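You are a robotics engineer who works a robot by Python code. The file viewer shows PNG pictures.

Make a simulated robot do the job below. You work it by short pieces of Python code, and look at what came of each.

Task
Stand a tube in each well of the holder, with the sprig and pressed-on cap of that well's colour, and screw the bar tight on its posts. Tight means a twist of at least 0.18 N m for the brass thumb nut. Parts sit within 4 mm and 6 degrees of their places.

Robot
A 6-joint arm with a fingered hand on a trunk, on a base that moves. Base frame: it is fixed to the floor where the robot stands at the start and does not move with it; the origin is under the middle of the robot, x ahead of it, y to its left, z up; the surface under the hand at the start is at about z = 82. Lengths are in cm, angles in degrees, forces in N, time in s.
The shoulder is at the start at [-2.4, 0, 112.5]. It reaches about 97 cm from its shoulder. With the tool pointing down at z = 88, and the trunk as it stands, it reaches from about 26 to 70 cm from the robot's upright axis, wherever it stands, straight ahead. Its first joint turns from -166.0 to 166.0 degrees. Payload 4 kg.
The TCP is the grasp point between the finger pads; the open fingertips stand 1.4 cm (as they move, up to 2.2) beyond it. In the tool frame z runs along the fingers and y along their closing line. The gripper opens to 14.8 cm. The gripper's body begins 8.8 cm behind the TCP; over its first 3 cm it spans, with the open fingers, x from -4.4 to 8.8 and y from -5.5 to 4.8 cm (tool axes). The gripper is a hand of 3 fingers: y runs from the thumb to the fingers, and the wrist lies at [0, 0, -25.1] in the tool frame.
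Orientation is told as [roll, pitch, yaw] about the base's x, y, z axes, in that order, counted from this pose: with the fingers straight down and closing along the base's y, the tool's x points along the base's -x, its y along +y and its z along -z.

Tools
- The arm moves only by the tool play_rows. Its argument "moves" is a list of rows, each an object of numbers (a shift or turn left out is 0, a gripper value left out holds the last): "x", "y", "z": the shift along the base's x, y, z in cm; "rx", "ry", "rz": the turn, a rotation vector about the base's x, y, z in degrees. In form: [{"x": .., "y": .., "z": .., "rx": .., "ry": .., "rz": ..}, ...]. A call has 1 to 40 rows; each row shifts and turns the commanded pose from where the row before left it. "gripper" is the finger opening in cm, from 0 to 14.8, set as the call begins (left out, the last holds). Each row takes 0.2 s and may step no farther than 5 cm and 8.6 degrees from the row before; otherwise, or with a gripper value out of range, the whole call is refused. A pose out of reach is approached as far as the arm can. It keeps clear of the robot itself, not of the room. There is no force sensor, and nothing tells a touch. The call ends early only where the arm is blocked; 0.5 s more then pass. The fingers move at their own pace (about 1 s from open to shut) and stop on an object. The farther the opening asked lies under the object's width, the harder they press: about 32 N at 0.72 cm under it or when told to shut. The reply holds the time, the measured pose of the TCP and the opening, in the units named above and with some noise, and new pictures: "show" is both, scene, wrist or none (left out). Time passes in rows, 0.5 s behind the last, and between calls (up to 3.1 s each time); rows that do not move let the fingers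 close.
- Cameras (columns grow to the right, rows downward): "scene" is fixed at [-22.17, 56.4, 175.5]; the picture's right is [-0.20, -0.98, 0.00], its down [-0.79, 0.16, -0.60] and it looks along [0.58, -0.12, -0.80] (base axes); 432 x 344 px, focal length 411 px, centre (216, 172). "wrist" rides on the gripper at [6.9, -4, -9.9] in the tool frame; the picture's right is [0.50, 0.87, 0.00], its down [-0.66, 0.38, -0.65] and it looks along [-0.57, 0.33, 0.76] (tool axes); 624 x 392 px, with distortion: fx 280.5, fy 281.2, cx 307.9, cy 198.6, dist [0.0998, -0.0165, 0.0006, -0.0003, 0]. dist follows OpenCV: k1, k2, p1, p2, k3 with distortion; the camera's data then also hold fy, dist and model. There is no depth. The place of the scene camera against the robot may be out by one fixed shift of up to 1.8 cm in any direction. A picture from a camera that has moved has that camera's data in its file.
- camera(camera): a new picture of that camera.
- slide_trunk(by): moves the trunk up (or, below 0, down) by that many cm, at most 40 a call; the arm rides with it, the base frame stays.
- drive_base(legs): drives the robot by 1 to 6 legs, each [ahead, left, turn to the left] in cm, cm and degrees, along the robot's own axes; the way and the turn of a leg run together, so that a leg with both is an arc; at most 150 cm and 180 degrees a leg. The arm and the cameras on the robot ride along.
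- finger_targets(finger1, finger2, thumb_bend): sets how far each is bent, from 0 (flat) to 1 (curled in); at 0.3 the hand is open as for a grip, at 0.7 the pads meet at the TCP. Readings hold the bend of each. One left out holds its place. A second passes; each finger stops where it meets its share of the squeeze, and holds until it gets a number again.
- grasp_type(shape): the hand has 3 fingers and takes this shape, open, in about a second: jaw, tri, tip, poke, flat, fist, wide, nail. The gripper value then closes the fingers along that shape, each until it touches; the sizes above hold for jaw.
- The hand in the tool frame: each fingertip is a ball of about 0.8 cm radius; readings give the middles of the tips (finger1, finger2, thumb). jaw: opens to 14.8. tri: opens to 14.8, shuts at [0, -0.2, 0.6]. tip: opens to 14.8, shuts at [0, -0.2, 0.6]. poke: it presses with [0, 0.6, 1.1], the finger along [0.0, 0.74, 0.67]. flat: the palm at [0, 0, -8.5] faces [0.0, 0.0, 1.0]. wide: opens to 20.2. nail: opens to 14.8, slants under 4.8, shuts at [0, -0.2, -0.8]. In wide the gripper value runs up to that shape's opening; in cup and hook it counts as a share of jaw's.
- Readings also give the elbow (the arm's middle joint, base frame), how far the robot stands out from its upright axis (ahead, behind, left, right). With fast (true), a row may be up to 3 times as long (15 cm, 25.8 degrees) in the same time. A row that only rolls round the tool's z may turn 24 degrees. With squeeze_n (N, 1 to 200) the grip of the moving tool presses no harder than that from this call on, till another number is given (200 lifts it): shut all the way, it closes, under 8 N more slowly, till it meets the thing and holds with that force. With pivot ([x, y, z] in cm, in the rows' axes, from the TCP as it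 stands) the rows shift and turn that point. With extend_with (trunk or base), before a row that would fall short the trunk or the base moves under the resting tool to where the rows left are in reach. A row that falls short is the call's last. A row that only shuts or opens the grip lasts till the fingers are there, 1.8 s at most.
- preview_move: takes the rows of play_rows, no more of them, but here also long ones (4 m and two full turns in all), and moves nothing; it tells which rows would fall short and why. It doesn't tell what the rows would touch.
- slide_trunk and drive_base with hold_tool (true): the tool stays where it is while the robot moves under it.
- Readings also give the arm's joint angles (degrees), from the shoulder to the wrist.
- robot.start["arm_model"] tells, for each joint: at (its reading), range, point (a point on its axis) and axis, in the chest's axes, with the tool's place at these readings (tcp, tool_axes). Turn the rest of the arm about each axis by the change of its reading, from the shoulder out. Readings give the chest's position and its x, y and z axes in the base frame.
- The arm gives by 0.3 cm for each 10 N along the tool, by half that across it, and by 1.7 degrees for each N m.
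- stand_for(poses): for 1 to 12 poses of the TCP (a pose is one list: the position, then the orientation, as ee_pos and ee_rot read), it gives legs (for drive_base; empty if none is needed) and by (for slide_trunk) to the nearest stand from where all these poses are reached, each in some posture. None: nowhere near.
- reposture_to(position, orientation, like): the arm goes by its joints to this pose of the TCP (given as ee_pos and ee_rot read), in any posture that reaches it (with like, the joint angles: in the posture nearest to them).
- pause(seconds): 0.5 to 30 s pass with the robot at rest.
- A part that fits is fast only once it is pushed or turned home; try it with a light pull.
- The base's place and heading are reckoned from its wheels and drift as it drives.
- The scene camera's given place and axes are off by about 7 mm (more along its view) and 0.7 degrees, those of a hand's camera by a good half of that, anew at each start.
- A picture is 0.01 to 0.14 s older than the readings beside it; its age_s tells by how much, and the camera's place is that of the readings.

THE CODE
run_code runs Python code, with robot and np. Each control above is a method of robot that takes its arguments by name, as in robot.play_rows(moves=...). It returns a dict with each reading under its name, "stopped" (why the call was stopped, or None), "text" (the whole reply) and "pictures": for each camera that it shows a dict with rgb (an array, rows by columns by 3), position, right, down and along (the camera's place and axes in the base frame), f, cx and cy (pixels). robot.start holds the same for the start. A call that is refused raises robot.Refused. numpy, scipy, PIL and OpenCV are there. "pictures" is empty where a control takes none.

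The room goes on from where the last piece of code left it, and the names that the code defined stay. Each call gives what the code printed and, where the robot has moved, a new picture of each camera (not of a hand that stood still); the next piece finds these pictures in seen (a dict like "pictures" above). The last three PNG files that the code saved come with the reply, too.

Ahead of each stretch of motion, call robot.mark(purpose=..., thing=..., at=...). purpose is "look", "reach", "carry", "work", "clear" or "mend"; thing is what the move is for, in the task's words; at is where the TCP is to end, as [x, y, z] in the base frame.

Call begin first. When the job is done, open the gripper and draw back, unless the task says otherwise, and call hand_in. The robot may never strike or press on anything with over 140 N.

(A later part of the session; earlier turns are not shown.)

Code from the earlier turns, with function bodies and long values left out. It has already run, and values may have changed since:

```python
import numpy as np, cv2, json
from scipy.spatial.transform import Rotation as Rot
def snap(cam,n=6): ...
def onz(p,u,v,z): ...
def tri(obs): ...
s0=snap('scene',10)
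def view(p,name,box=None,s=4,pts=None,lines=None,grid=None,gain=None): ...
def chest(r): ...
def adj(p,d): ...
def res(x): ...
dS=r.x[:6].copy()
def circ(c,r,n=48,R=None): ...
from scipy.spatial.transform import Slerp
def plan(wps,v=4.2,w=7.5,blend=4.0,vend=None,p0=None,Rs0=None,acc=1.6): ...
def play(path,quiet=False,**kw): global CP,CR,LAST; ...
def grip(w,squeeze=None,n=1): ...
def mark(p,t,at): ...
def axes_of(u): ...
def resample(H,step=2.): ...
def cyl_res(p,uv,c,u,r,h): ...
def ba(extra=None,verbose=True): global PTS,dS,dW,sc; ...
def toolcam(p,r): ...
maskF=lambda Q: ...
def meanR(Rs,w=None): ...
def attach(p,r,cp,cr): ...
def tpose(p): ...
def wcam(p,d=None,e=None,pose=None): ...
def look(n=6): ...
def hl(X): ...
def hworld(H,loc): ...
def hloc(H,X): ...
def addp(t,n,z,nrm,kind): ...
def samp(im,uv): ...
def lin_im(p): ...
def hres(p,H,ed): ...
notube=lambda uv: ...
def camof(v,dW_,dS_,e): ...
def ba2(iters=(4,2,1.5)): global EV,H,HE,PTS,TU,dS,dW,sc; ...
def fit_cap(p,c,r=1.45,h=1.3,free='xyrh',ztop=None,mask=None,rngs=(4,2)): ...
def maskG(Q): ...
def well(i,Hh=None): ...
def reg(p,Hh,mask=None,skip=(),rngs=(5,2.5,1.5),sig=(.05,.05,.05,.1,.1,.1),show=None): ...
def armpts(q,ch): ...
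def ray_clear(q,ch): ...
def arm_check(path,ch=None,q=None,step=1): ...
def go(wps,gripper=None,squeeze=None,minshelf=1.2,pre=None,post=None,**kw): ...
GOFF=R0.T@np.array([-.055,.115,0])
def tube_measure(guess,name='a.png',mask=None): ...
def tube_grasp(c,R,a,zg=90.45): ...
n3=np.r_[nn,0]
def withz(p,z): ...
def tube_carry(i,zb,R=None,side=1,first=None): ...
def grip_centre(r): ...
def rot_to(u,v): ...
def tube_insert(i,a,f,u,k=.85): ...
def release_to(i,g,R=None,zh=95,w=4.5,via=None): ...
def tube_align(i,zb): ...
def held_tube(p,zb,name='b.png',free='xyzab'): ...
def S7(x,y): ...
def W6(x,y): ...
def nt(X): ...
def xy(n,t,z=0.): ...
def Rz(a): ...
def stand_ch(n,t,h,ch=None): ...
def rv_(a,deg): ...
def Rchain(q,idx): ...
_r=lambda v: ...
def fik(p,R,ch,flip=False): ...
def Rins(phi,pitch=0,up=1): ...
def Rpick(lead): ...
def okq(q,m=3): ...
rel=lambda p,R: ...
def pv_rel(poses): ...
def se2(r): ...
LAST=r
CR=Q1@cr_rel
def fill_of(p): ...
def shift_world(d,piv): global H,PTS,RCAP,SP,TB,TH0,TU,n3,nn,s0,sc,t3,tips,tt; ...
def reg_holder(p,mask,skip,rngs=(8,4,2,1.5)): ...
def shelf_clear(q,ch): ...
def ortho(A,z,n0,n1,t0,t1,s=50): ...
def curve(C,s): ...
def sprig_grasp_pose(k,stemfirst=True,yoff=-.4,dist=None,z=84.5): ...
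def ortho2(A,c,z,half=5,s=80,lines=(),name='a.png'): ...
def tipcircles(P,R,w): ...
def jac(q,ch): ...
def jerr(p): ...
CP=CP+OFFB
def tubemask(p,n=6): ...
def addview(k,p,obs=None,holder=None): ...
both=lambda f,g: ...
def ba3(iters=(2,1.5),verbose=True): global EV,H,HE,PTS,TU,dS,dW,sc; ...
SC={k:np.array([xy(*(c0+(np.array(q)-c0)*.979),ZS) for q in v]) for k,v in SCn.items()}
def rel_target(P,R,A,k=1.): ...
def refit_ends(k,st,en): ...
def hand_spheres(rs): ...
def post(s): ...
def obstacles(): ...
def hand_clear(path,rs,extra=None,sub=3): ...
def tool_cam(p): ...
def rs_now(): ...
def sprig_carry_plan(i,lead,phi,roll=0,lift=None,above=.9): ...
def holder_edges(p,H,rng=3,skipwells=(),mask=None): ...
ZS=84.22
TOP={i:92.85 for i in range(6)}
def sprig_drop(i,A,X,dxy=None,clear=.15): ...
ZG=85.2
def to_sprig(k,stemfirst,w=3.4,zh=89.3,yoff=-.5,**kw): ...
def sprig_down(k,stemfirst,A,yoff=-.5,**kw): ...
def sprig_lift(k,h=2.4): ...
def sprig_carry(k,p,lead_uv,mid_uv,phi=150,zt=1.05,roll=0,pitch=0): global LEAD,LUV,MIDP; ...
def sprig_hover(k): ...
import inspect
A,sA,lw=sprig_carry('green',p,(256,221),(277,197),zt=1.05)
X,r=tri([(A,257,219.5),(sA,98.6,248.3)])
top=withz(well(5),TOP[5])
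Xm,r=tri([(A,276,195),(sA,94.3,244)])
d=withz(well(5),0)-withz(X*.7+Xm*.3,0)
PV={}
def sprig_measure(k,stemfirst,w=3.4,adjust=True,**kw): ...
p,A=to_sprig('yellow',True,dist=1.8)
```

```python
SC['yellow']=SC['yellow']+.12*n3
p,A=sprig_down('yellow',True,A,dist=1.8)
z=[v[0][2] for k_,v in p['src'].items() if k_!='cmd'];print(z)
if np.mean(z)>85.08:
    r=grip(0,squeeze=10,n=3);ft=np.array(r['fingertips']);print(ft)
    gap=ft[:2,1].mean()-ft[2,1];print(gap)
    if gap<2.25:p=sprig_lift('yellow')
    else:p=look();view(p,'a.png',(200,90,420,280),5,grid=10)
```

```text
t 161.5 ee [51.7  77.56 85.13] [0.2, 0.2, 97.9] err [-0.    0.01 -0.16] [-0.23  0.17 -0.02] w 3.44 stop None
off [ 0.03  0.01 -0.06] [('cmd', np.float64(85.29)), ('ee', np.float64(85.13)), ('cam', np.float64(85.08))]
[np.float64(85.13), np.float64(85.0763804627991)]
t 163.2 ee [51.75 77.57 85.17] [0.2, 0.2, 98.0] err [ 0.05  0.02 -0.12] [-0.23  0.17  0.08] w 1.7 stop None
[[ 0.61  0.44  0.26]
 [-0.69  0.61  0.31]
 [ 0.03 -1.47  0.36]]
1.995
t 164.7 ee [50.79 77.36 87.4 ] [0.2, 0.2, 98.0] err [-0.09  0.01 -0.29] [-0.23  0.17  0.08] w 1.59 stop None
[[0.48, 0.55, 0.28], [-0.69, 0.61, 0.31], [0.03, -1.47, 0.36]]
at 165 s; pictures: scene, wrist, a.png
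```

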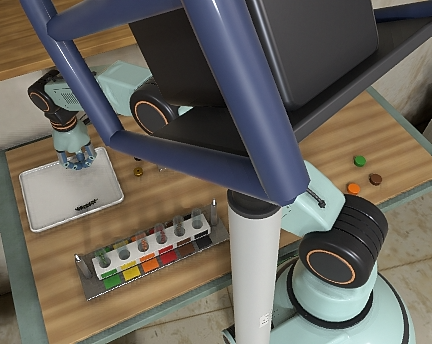

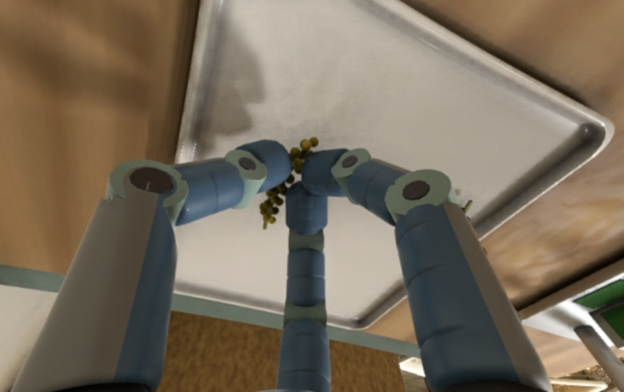

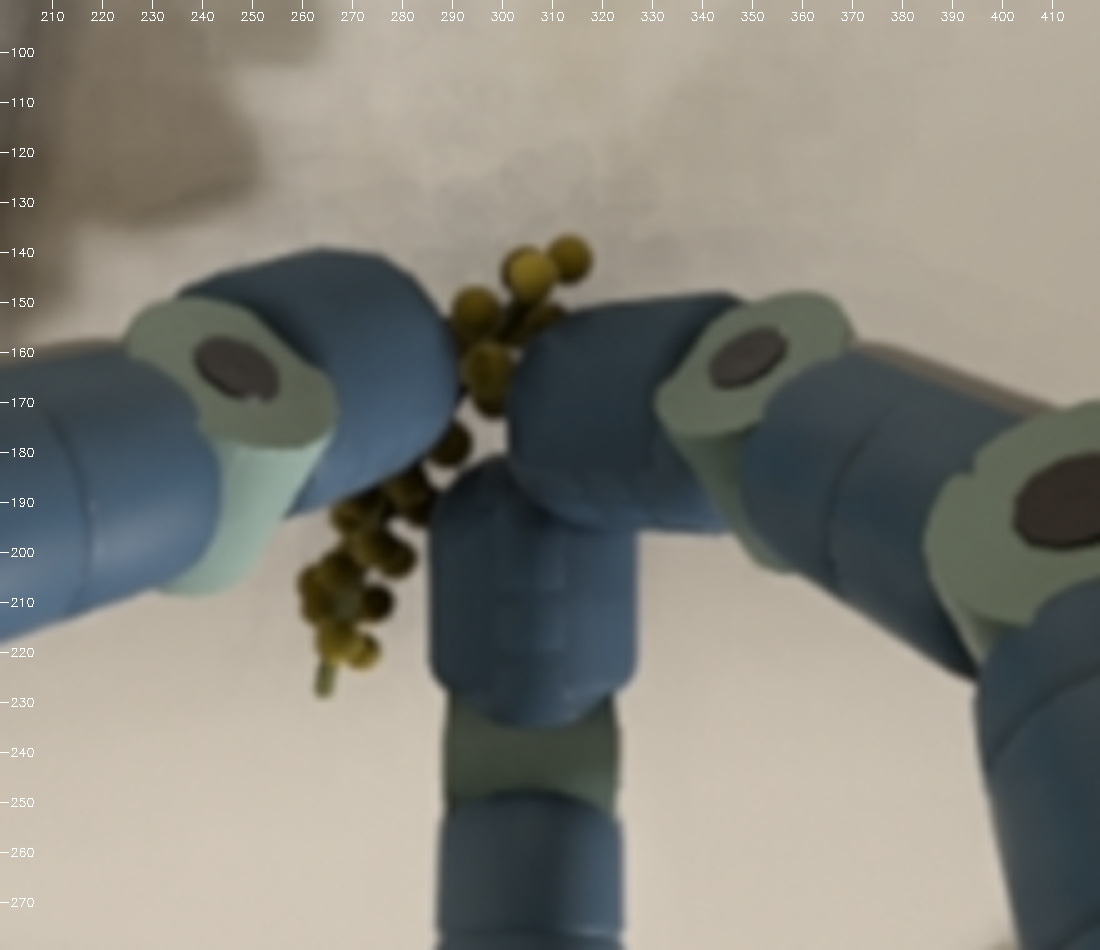

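```python
A,sA,lw=sprig_carry('yellow',p,(264.3,228),(276,195),zt=1.0)
```

```text
lead [-4.51  0.07  1.  ] mid [-1.95 -0.41  0.95]
25 {'ok': True, 'shelf': np.float64(0.6355084518504519), 'qmin': array([ -37.8 ,   40.39,    0.  ,   56.62,   -4.24,   55.97, -138.91]), 'qmax': array([-18.46,  55.92,   0.  ,  92.16,  54.93, 109.64, -66.52]), 'qend': array([-19.83,  53.77,   0.  ,  92.16,  54.93, 104.05, -66.69]), 'dq': np.float64(8.100730129500697)} {'yellow': 0.5, 'low z': 86.35}
{'ok': True, 'shelf': np.float64(0.6355084518504519), 'qmin': array([ -37.8 ,   40.39,    0.  ,   56.62,   -4.24,   55.97, -138.91]), 'qmax': array([-18.46,  55.92,   0.  ,  92.16,  54.93, 109.64, -66.52]), 'qend': array([-19.83,  53.77,   0.  ,  92.16,  54.93, 104.05, -66.69]), 'dq': np.float64(8.100730129500697)}
Traceback (most recent call last):
  File "code90", line 1, in <module>
    A,sA,lw=sprig_carry('yellow',p,(264.3,228),(276,195),zt=1.0)
            ~~~~~~~~~~~^^^^^^^^^^^^^^^^^^^^^^^^^^^^^^^^^^^^^^^^^
  File "code73", line 12, in sprig_carry
    go(wps,blend=[5,2.5],vend=.8)
    ~~^^^^^^^^^^^^^^^^^^^^^^^^^^^
  File "code28", line 22, in go
    if not c['ok'] or c['shelf']<minshelf: print(c); raise RuntimeError('arm')
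                                                     ^^^^^^^^^^^^^^^^^^^^^^^^^
RuntimeError: arm
at 165 s; pictures: scene, wrist
```

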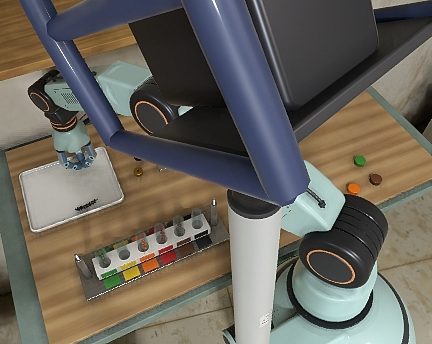

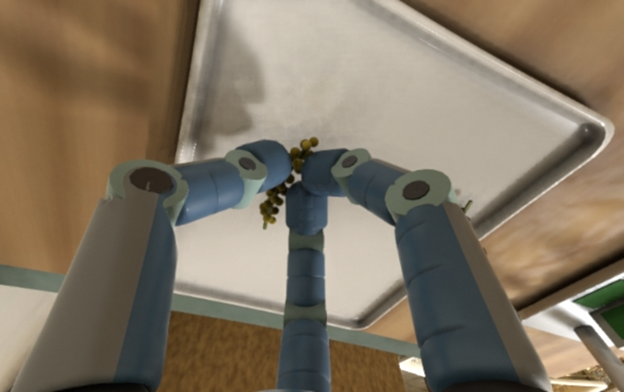

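```python
ch=chest(LAST);print(shelf_clear(fik(CP,CR,ch),ch))
i=4;aim=LEAD+(MIDP-LEAD)*np.array([0,.3,.3]);Ri=Rins(150,0)
Ph=withz(well(i),TOP[i]+.9)-Ri@aim;s=nt(CP);back=Ph-4*Ri[:,2]+[0,0,1.8];sl=Slerp([0,1],Rot.from_matrix([CR,Ri]))
for mn,mz,fr in((54,94,.18),(52,92,.15),(51,91,.12),(50,90,.1),(52,89.5,.12),(54,89,.12)):
    m=xy(min(s[0]-3,mn),s[1]+(nt(back)[1]-s[1])*.15,mz)
    wps=[(m,sl(fr).as_matrix()),(back,sl(.95).as_matrix()),(Ph,Ri)];path=plan(wps,blend=[5,2.5],vend=.8)
    print(mn,mz,[round(float(shelf_clear(fik(a,b,ch),ch)),1) for a,b in path[:12]])
```

```text
0.5840511928754477
54 94 [0.4, 0.3, -0.1, -0.3, -0.2, -0.5, -0.7, -0.6, -0.3, 0.1, 0.6, 1.1]
52 92 [0.5, 0.7, 1.1, 1.8, 2.4, 2.2, 1.5, 1.2, 1.0, 1.1, 1.3, 1.7]
51 91 [0.6, 0.9, 1.7, 2.8, 3.9, 4.0, 3.2, 2.4, 2.0, 1.6, 1.7, 1.7]
50 90 [0.6, 1.1, 2.1, 3.5, 5.2, 5.8, 5.1, 4.0, 3.2, 2.7, 2.3, 2.2]
52 89.5 [0.6, 1.1, 1.9, 3.2, 4.2, 4.1, 3.2, 2.7, 2.2, 2.1, 2.0, 2.2]
54 89 [0.6, 1.1, 1.9, 3.1, 3.3, 2.9, 2.2, 1.9, 1.7, 1.8, 2.0, 2.2]
at 165 s; pictures: none, as the robot has not moved
```

```python
m=xy(51,s[1]+(nt(back)[1]-s[1])*.15,90.5)
wps=[(m,sl(.12).as_matrix()),(back,sl(.95).as_matrix()),(Ph,Ri)];path=plan(wps,blend=[5,2.5],vend=.8)
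hc=hand_clear(path,rs_now(),[[*LEAD,.4]]);print(hc);assert min(hc.values())>.15
go(wps,blend=[5,2.5],vend=.8,minshelf=.5)
A,sA,lw=sprig_hover('yellow')
```

```text
{'yellow': 0.5, 'low z': 86.39}
t 170.0 ee [22.32 68.11 98.08] [128.2, 89.8, 112.4] err [-0.26  0.08 -0.18] [0.19 0.08 0.31] w 1.34 stop None
reg [ 0.07 -0.03 -0.05 -0.05  0.2  -0.09] 148 res 0.3
[[0.66, 0.48, 0.43], [-0.86, 0.58, 0.41], [-0.01, -1.45, 0.45]]
lead-top [-0.02  0.16  0.79] mid-top [-0.21 -0.3   3.36]
at 170 s; pictures: scene, wrist, a.png, b.png
```

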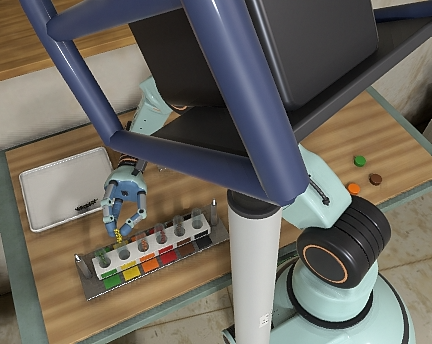

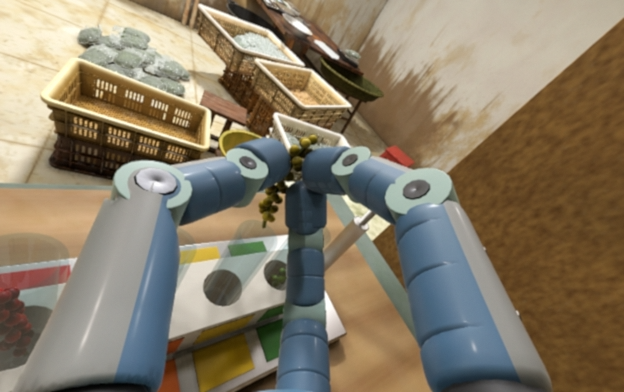

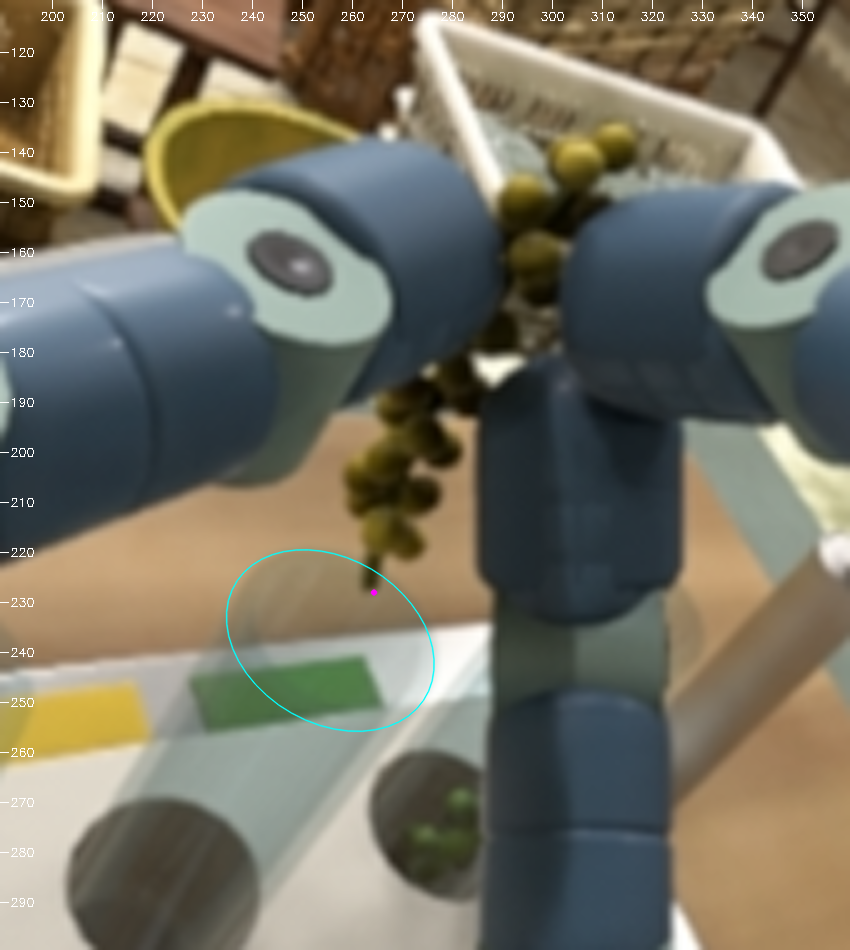

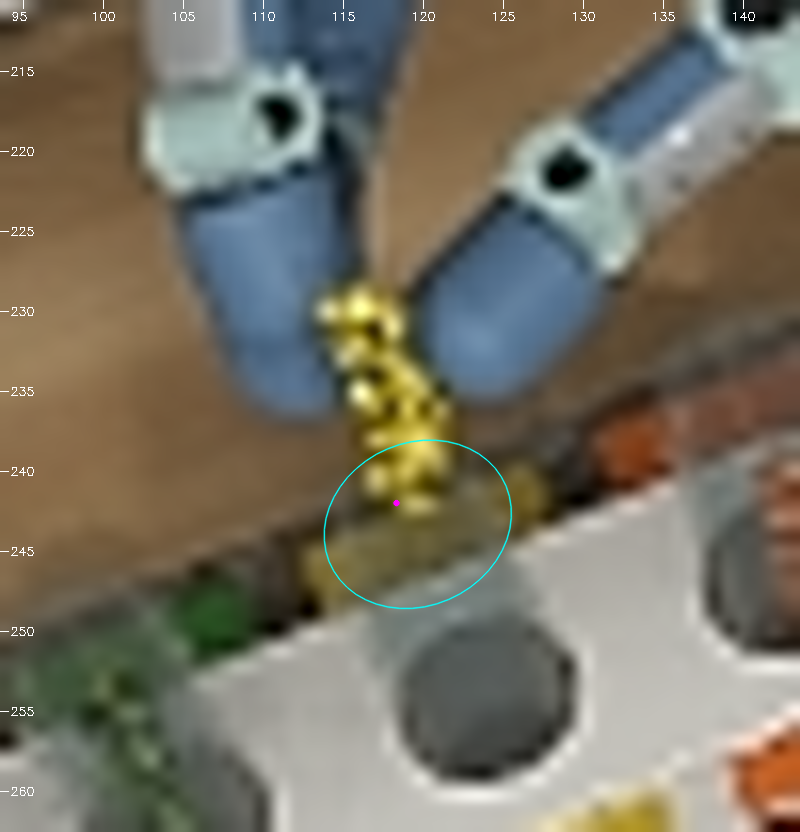

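```python
X,r=tri([(A,263.5,227.3),(sA,118.7,242.8)]);top=withz(well(4),TOP[4]);print(nt(X)-nt(top),r)
Xm,r=tri([(A,275,194),(sA,119,236.3)]);print(nt(Xm)-nt(top),r)
d=withz(well(4),0)-withz(X*.7+Xm*.3,0);print(d)
assert np.linalg.norm(d)<.7
sprig_drop(4,A,X,dxy=d)
PV['y']=look()
s_=snap('scene',16);sA=adj(dict(s0,rgb=s_['rgb']),dS)
ortho2(sA,SC['black'][1],ZS,lines=[curve(SC['black'],np.linspace(0,1,20))],name='c.png')
```

```text
[-0.16  0.18  0.68] [array([-0.7, -0.1]), array([-0.2, -0. ])]
[-0.24 -0.39  3.4 ] [array([-0.5, -0.1]), array([-0.1, -0. ])]
[0.18 0.04 0.  ]
depth 1.3 {'yellow': 0.4, 'low z': 91.01} {'yellow': 0.19, 'low z': 90.75}
t 171.2 ee [22.73 67.84 96.02] [131.0, 89.8, 115.0] err [-0.03 -0.23 -0.27] [0.18 0.08 0.11] w 1.34 stop None
t 172.1 ee [22.72 67.85 96.03] [121.8, 89.7, 105.8] err [-0.04 -0.22 -0.26] [0.29 0.08 0.11] w 2.54 stop None
at 172 s; pictures: scene, wrist, a.png, b.png, c.png
```

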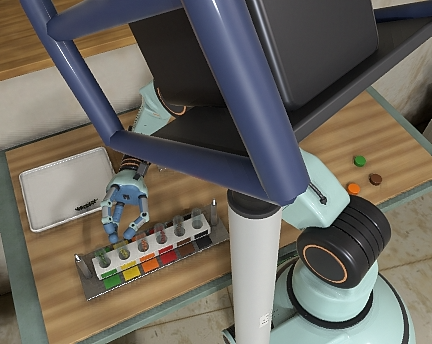

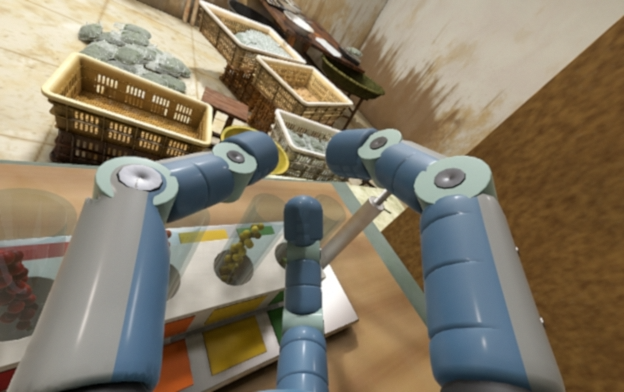

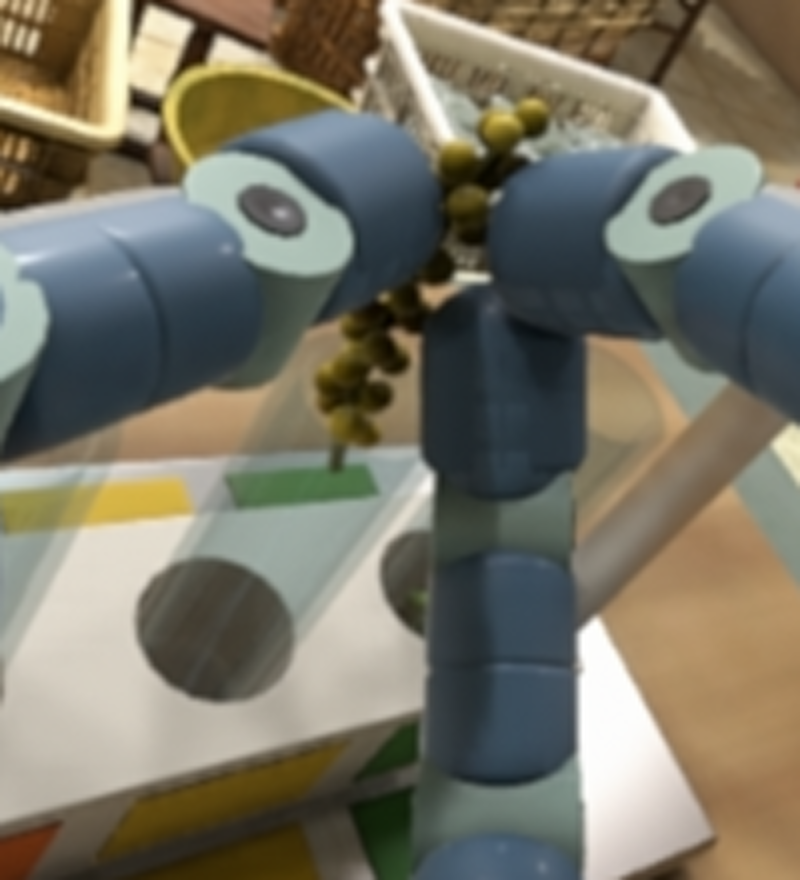

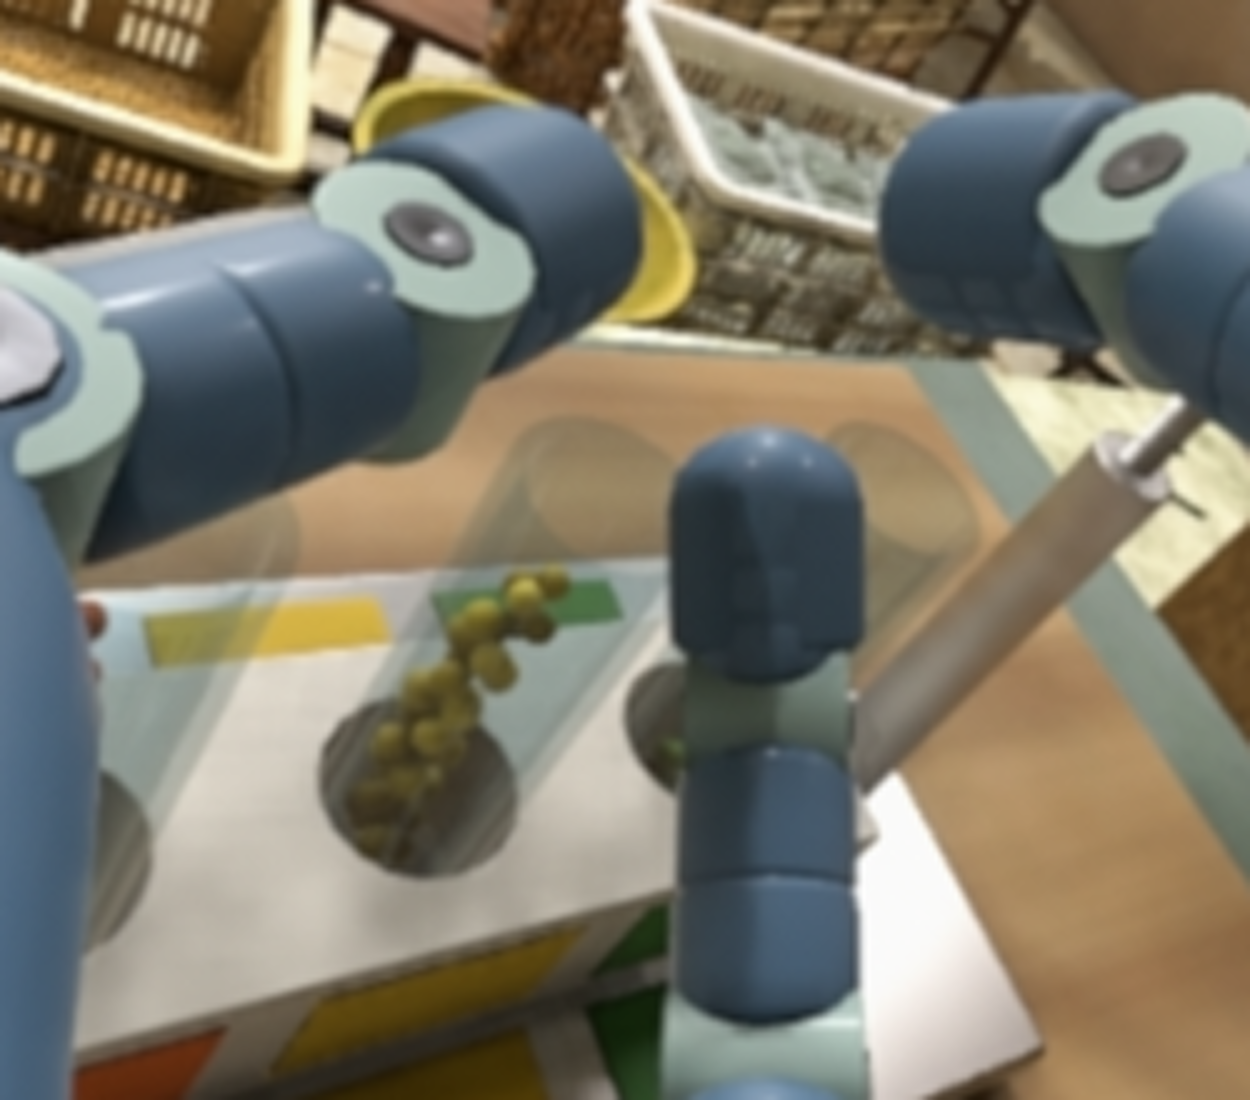

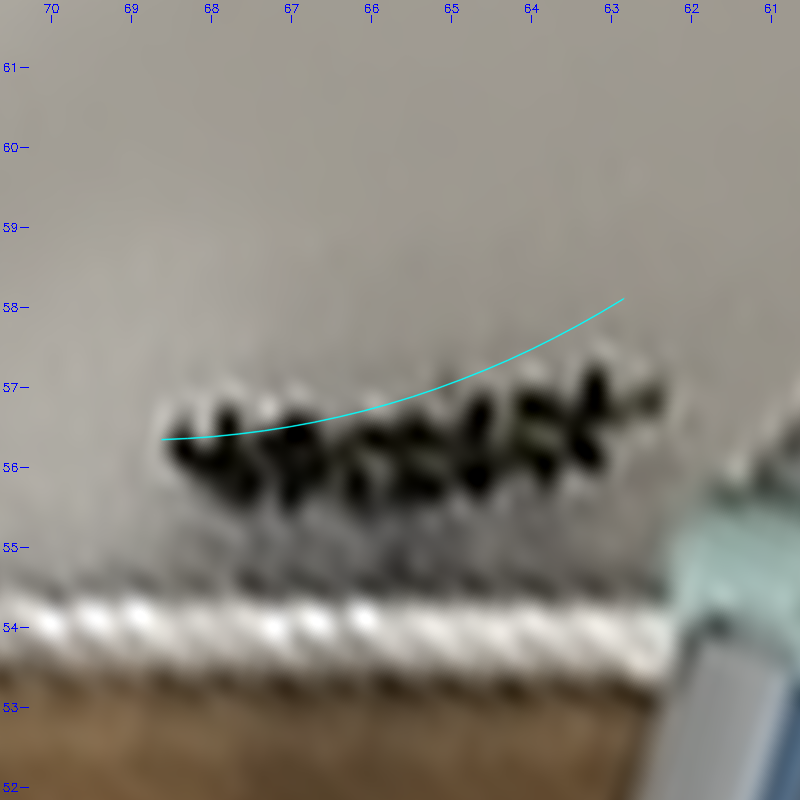

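```python
SC['black']=np.array([xy(56.9,62.4,ZS),xy(56.1,65.45,ZS),xy(56.3,68.55,ZS)])
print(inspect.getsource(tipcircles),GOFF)
p,A=to_sprig('black',True,dist=2.5,yoff=-1.15,zh=87.6)
print(LAST['fingertips'],[nt(A['tP']+A['tR']@np.array(f)) for f in LAST['fingertips']],nt(A['position']))
```

```text
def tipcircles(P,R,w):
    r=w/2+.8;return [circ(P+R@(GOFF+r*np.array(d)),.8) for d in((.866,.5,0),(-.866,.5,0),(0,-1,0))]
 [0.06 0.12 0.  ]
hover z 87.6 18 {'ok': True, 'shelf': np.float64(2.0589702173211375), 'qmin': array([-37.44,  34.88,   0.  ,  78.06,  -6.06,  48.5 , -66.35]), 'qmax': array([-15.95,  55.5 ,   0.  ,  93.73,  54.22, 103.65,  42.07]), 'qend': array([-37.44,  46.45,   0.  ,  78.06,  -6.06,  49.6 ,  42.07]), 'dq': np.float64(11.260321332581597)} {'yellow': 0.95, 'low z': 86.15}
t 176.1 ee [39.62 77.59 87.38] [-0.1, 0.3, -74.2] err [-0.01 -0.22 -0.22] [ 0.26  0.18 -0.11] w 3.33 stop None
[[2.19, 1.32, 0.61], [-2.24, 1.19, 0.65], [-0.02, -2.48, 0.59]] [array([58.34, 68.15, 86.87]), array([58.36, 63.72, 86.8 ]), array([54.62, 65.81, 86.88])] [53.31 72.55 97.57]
at 176 s; pictures: scene, wrist, a.png
```

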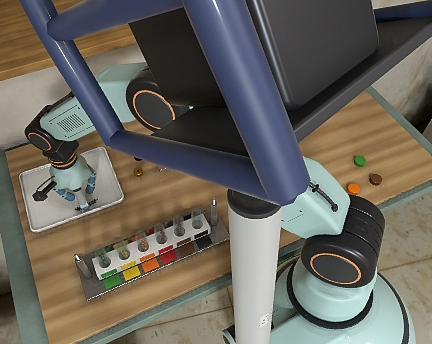

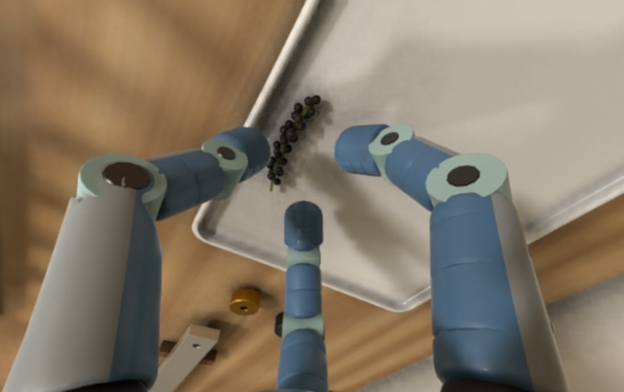

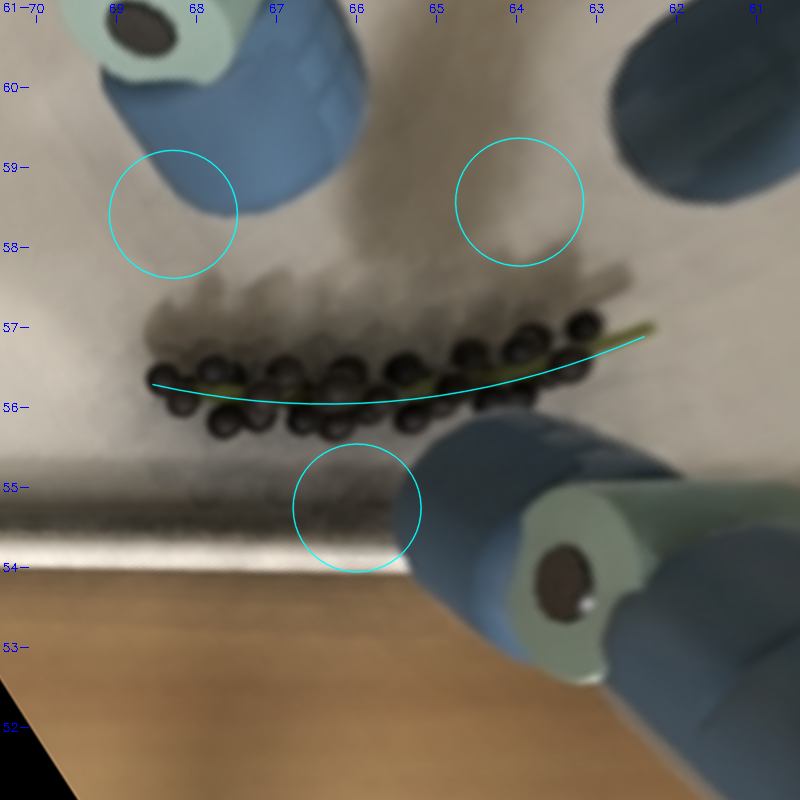

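```python
PV['kh']=p
th=A['tP']+A['tR']@np.array(LAST['fingertips'][2]);off=CP-th
pts=[xy(54.68,65.95,86.3),xy(54.72,66,85.6),xy(54.88,66,85.17),xy(55.1,66,85.0),xy(55.4,66,84.97),xy(55.75,66,84.97),xy(56.0,66,84.97)]
mark('reach','black sprig',pts[-1]+off)
play([(q+off,CR) for q in pts])
p=look();A=wcam(p);print([nt(A['tP']+A['tR']@np.array(f)) for f in LAST['fingertips']],[(k_,round(v[0][2],2)) for k_,v in p['src'].items()])
ortho2(A,SC['black'][1],ZS,lines=[circ(A['tP']+A['tR']@np.array(f),.8) for f in LAST['fingertips']])
```

```text
t 177.7 ee [41.   78.31 85.46] [-0.1, 0.3, -74.2] err [ 0.08 -0.01 -0.23] [ 0.26  0.18 -0.11] w 3.33 stop None
[array([59.82, 68.42, 84.93]), array([59.84, 63.99, 84.87]), array([56.09, 66.08, 84.94])] [('cmd', np.float64(85.69)), ('ee', np.float64(85.46)), ('cam', np.float64(85.53))]
at 178 s; pictures: scene, wrist, a.png
```

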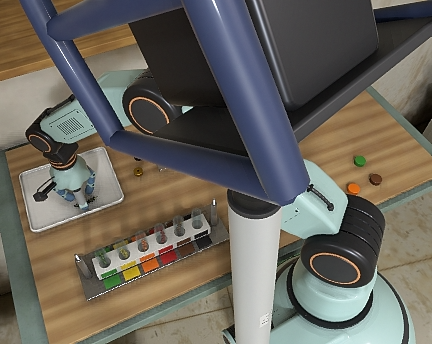

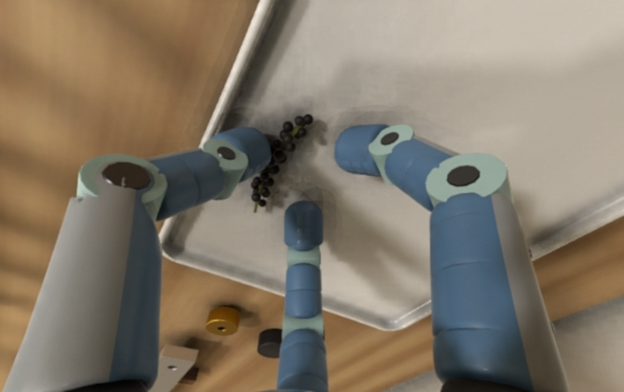

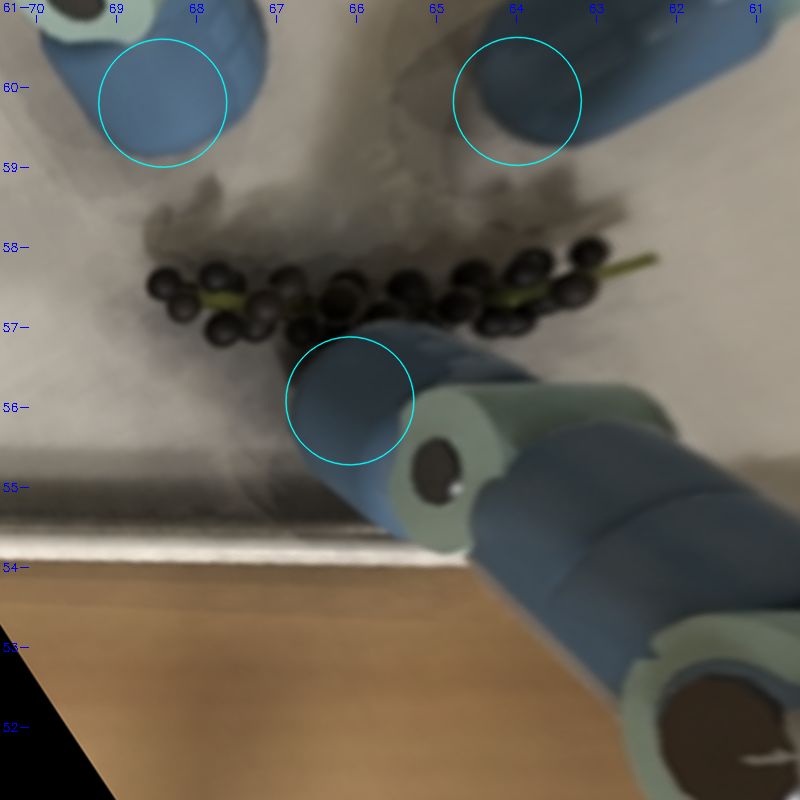

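```python
SC['black']=np.array([xy(57.87,62.25,ZS),xy(57.25,65.4,ZS),xy(57.55,68.55,ZS)])
P,R=sprig_grasp_pose('black',True,z=ZG,yoff=-.85,dist=1.85);print(nt(P),nt(P+R@np.array(LAST['fingertips'][2])),nt(A['tP']))
T,_=rel_target(P,R,A,.85);sl=Slerp([0,1],Rot.from_matrix([CR,R]))
play([(withz(CP+(T-CP)*.45,CP[2]),sl(.4).as_matrix()),(withz(CP+(T-CP)*.9,(CP[2]+T[2])/2),sl(.9).as_matrix()),(T,R)])
p=look();A=wcam(p);print('off',A['tP']-P,[(k_,round(v[0][2],2)) for k_,v in p['src'].items()])
ortho2(A,SC['black'][1],ZS,lines=[circ(A['tP']+A['tR']@np.array(f),.8) for f in LAST['fingertips']],name='b.png')
z=[v[0][2] for k_,v in p['src'].items() if k_!='cmd'];print(z)
if 85.33>np.mean(z)>85.08:
    r=grip(0,squeeze=10,n=3);ft=np.array(r['fingertips']);print(ft)
    gap=ft[:2,1].mean()-ft[2,1];print(gap)
    if gap<2.25:
        mark('carry','black sprig into its tube',withz(well(0),96));c=CP.copy()
        play([(c+[0,0,z],CR) for z in(.1,.35,.9,1.7,2.4)])
    p=look();print(LAST['fingertips']);view(p,'a.png',(200,90,420,280),5,grid=10)
```

```text
[58.03 66.6  85.2 ] [55.56 66.75 84.61] [58.57 66.18 85.53]
t 178.7 ee [40.36 78.52 85.11] [-0.1, 0.3, -80.0] err [ 0.05 -0.07 -0.23] [0.28 0.15 0.12] w 3.33 stop None
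off [ 0.   -0.02 -0.07] [('cmd', np.float64(85.34)), ('ee', np.float64(85.11)), ('cam', np.float64(85.06))]
[np.float64(85.11), np.float64(85.06061986890481)]
t 180.2 ee [40.35 78.52 85.16] [-0.1, 0.3, -80.0] err [ 0.04 -0.07 -0.18] [0.28 0.15 0.12] w 1.37 stop None
[[ 0.76  0.68  0.36]
 [-0.87  0.88  0.38]
 [ 0.05 -1.5   0.64]]
2.2800000000000002
[[0.76, 0.68, 0.36], [-0.87, 0.88, 0.38], [0.05, -1.5, 0.64]]
at 180 s; pictures: scene, wrist, b.png, a.png
```

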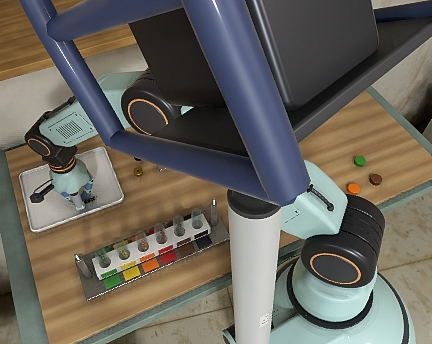

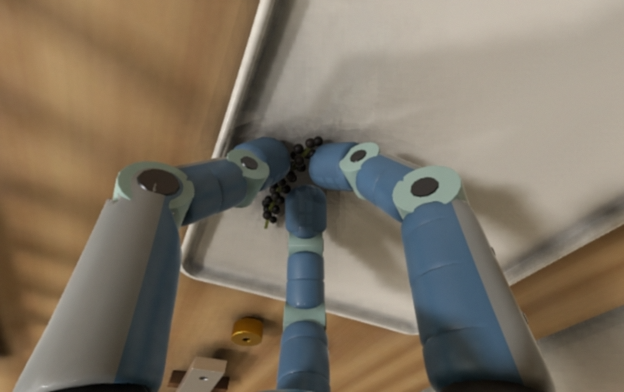

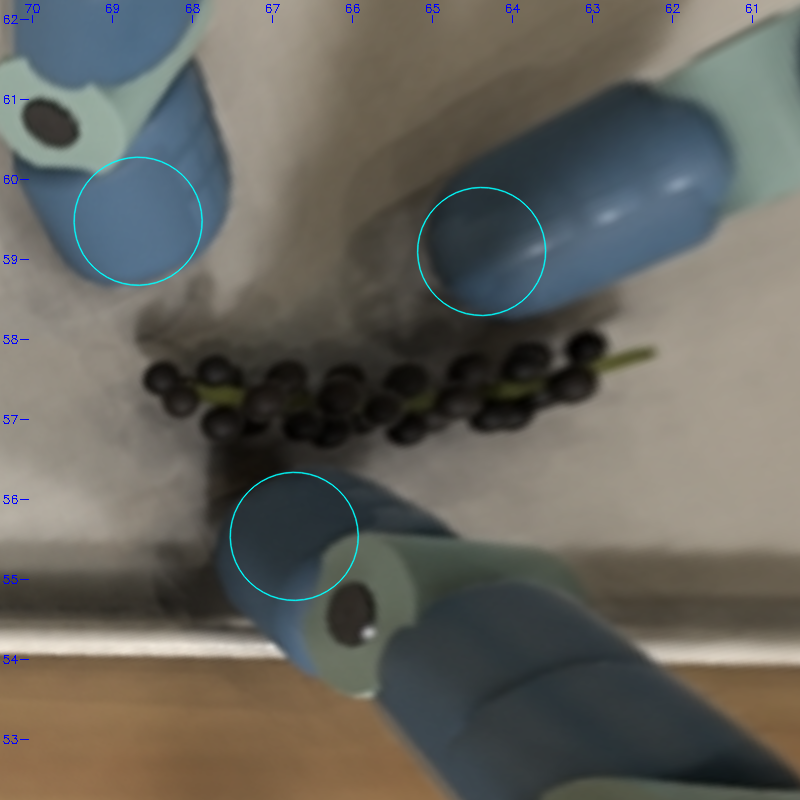

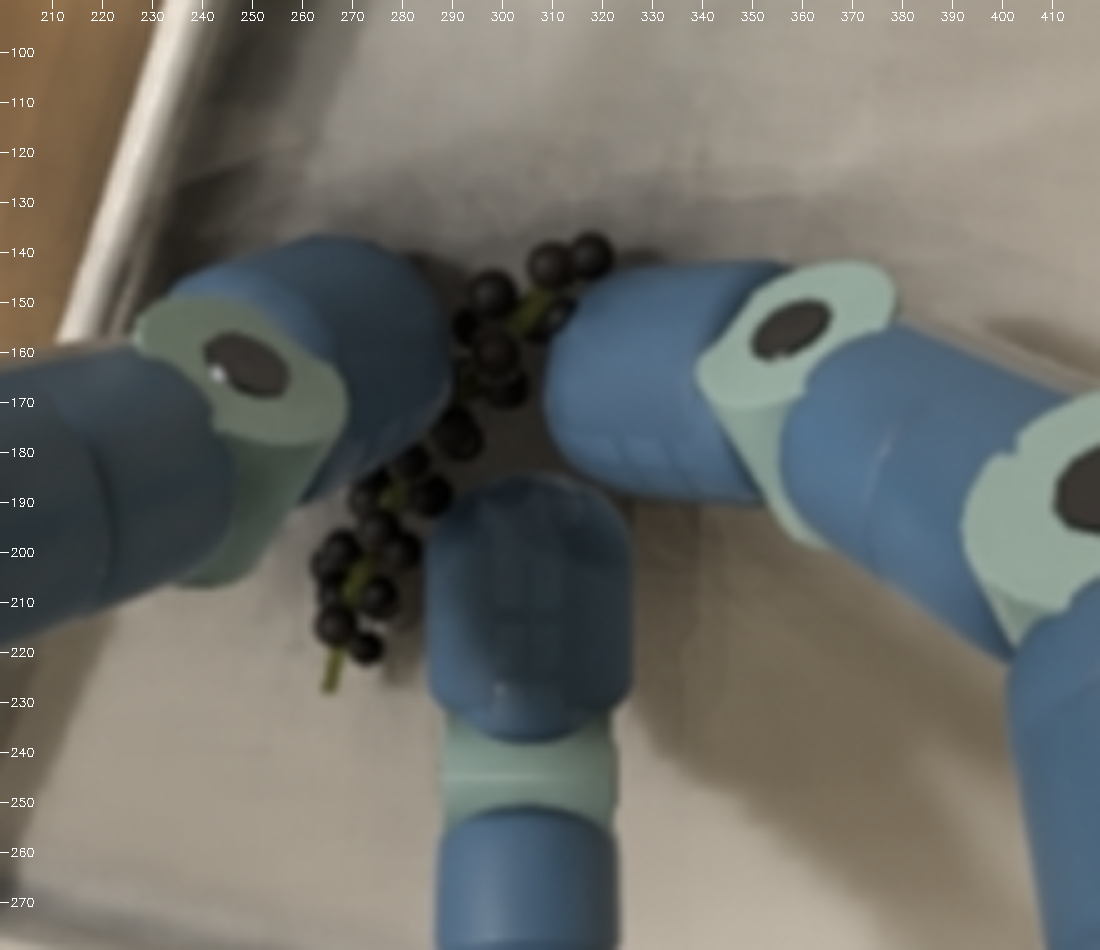

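```python
mark('carry','black sprig into its tube',withz(well(0),96));c=CP.copy()
play([(c+[0,0,z],CR) for z in(.04,.08,.12,.2,.4,.9,1.7,2.4)])
p=look();print(LAST['fingertips']);view(p,'a.png',(200,90,420,280),5,grid=10)
```

```text
t 182.3 ee [40.2  78.51 87.54] [-0.1, 0.3, -80.0] err [-0.11 -0.08 -0.2 ] [0.28 0.15 0.12] w 1.33 stop None
[[0.53, 0.69, 0.24], [-0.69, 0.72, 0.33], [-0.02, -1.2, 0.53]]
at 182 s; pictures: scene, wrist, a.png
```

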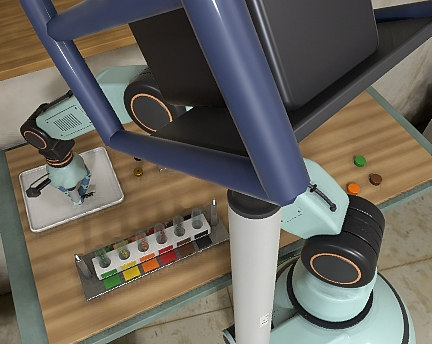

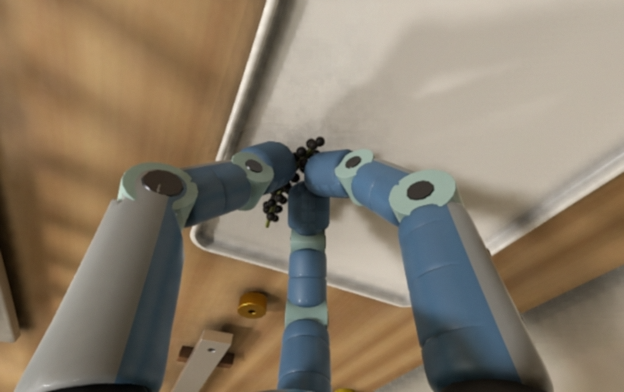

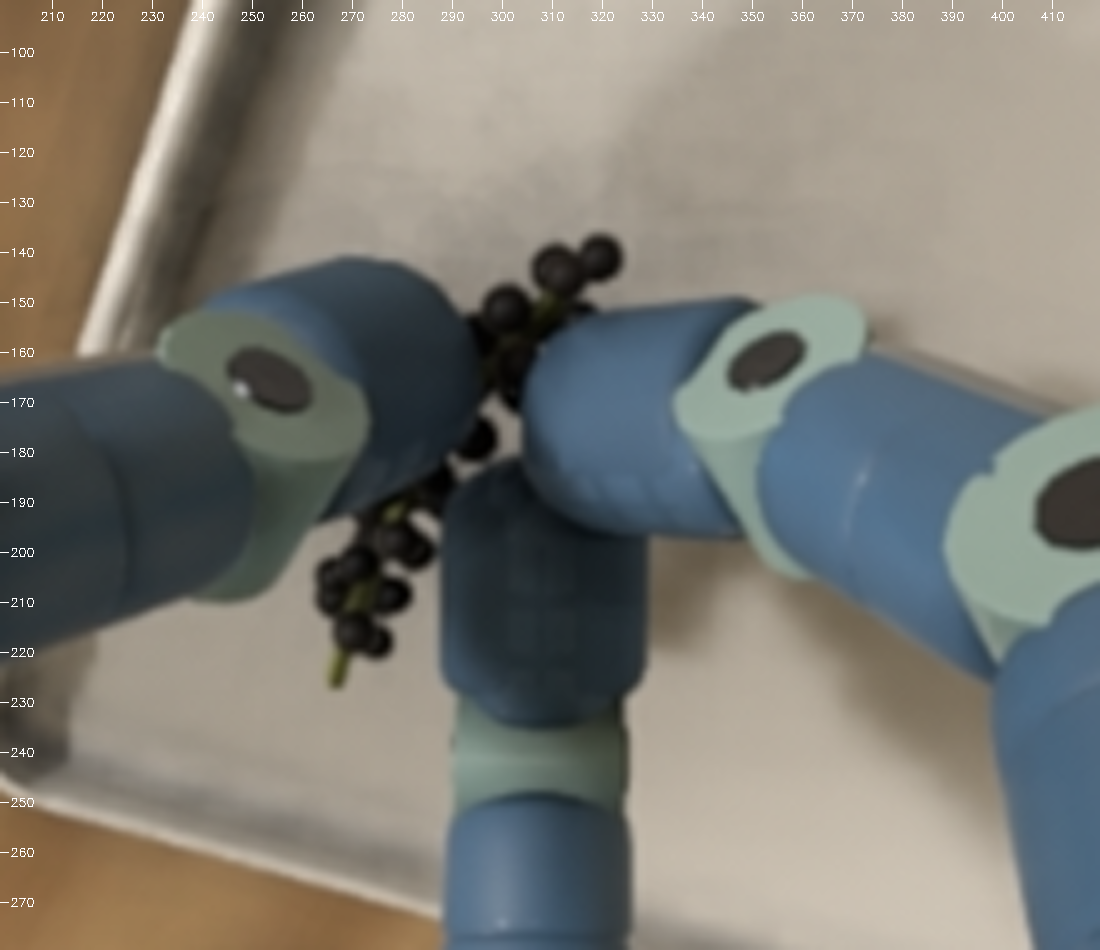

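```python
PV['kl']=p
At=tool_cam(p);LEAD=onz(At,266.5,226.5,1.05);MIDP=onz(At,279,194,1.0);print(LEAD,MIDP)
aim=LEAD+(MIDP-LEAD)*np.array([0,.3,.3]);ch=chest(LAST)
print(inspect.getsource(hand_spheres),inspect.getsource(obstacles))
for phi in(80,90,100,108,115,125,135,150,160,170):
  for pitch in(0,10):
    Ri=Rins(phi,pitch);Ph=withz(well(0),TOP[0]-1.3)-Ri@aim
    q=fik(Ph,Ri,ch)
    print(phi,pitch,None if q is None else np.round(q),hand_clear([(Ph,Ri)],rs_now()),hand_clear([(Ph,Ri)],[1.9,1.9,2.2]))
```

```text
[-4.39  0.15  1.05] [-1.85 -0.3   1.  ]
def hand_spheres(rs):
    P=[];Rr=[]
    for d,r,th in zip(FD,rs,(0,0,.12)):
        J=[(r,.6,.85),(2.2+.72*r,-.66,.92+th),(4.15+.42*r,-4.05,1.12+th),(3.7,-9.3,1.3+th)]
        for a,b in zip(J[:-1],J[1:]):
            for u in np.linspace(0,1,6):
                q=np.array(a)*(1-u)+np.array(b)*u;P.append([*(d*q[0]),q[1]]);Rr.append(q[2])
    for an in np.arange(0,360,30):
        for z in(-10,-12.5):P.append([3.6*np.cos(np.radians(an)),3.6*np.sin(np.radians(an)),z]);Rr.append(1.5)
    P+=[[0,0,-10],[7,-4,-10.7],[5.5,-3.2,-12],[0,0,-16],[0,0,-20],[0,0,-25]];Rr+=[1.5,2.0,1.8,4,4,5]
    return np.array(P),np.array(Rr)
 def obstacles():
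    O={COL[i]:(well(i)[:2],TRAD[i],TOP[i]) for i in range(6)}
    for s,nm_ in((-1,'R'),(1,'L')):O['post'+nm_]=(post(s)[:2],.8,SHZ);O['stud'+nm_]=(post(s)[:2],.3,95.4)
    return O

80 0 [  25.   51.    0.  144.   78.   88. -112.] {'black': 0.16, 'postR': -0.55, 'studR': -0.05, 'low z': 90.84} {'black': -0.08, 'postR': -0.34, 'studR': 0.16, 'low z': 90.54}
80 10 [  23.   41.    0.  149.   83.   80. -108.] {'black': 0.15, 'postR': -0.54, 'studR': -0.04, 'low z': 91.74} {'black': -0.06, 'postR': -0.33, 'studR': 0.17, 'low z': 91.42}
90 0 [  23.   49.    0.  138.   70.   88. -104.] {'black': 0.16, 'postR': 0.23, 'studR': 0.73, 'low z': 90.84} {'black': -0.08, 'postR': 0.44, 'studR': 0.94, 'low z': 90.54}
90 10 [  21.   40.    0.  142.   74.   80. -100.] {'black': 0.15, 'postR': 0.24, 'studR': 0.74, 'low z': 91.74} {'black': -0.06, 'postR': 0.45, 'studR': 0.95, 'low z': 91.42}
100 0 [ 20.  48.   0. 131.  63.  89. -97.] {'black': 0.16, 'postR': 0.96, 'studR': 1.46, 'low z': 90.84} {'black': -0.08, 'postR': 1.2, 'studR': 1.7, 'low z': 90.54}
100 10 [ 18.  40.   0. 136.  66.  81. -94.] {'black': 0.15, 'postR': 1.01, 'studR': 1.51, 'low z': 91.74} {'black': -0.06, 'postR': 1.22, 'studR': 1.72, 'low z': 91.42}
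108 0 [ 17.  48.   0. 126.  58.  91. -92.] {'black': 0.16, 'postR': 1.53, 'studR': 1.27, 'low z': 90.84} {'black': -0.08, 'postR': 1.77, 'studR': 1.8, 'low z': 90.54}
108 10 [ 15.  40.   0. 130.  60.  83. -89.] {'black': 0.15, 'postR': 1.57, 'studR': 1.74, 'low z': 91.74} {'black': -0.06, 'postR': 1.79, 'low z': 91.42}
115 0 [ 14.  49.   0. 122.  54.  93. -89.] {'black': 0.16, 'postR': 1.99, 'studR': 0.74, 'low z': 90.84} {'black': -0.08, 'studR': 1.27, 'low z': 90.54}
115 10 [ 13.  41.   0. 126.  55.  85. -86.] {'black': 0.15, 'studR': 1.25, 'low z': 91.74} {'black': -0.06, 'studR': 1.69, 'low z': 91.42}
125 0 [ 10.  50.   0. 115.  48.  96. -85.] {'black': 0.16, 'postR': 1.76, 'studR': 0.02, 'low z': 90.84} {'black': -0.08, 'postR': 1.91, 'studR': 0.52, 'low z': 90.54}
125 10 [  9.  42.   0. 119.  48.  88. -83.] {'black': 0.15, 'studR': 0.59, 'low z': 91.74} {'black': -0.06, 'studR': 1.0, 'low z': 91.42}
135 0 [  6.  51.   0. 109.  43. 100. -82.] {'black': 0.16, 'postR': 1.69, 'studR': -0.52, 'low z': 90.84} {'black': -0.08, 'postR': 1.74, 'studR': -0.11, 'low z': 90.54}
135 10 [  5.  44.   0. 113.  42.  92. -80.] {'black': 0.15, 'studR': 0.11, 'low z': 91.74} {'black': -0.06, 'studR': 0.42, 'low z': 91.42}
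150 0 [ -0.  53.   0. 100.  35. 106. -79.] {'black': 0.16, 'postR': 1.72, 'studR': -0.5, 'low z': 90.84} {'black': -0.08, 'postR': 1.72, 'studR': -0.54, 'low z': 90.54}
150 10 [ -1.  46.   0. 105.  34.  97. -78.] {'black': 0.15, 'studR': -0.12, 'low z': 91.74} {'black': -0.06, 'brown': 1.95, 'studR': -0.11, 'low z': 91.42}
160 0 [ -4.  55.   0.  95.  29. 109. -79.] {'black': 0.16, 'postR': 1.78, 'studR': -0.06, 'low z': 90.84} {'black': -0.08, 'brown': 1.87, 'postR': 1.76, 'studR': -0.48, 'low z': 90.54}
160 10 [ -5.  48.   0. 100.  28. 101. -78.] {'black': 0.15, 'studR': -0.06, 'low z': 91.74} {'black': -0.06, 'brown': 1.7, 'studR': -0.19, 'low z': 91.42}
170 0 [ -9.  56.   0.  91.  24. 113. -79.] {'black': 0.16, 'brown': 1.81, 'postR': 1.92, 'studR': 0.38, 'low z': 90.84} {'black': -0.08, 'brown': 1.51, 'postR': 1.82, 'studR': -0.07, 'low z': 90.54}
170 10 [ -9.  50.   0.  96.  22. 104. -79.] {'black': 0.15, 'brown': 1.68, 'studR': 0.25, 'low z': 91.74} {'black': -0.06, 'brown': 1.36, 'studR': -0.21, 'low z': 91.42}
at 182 s; pictures: none, as the robot has not moved
```

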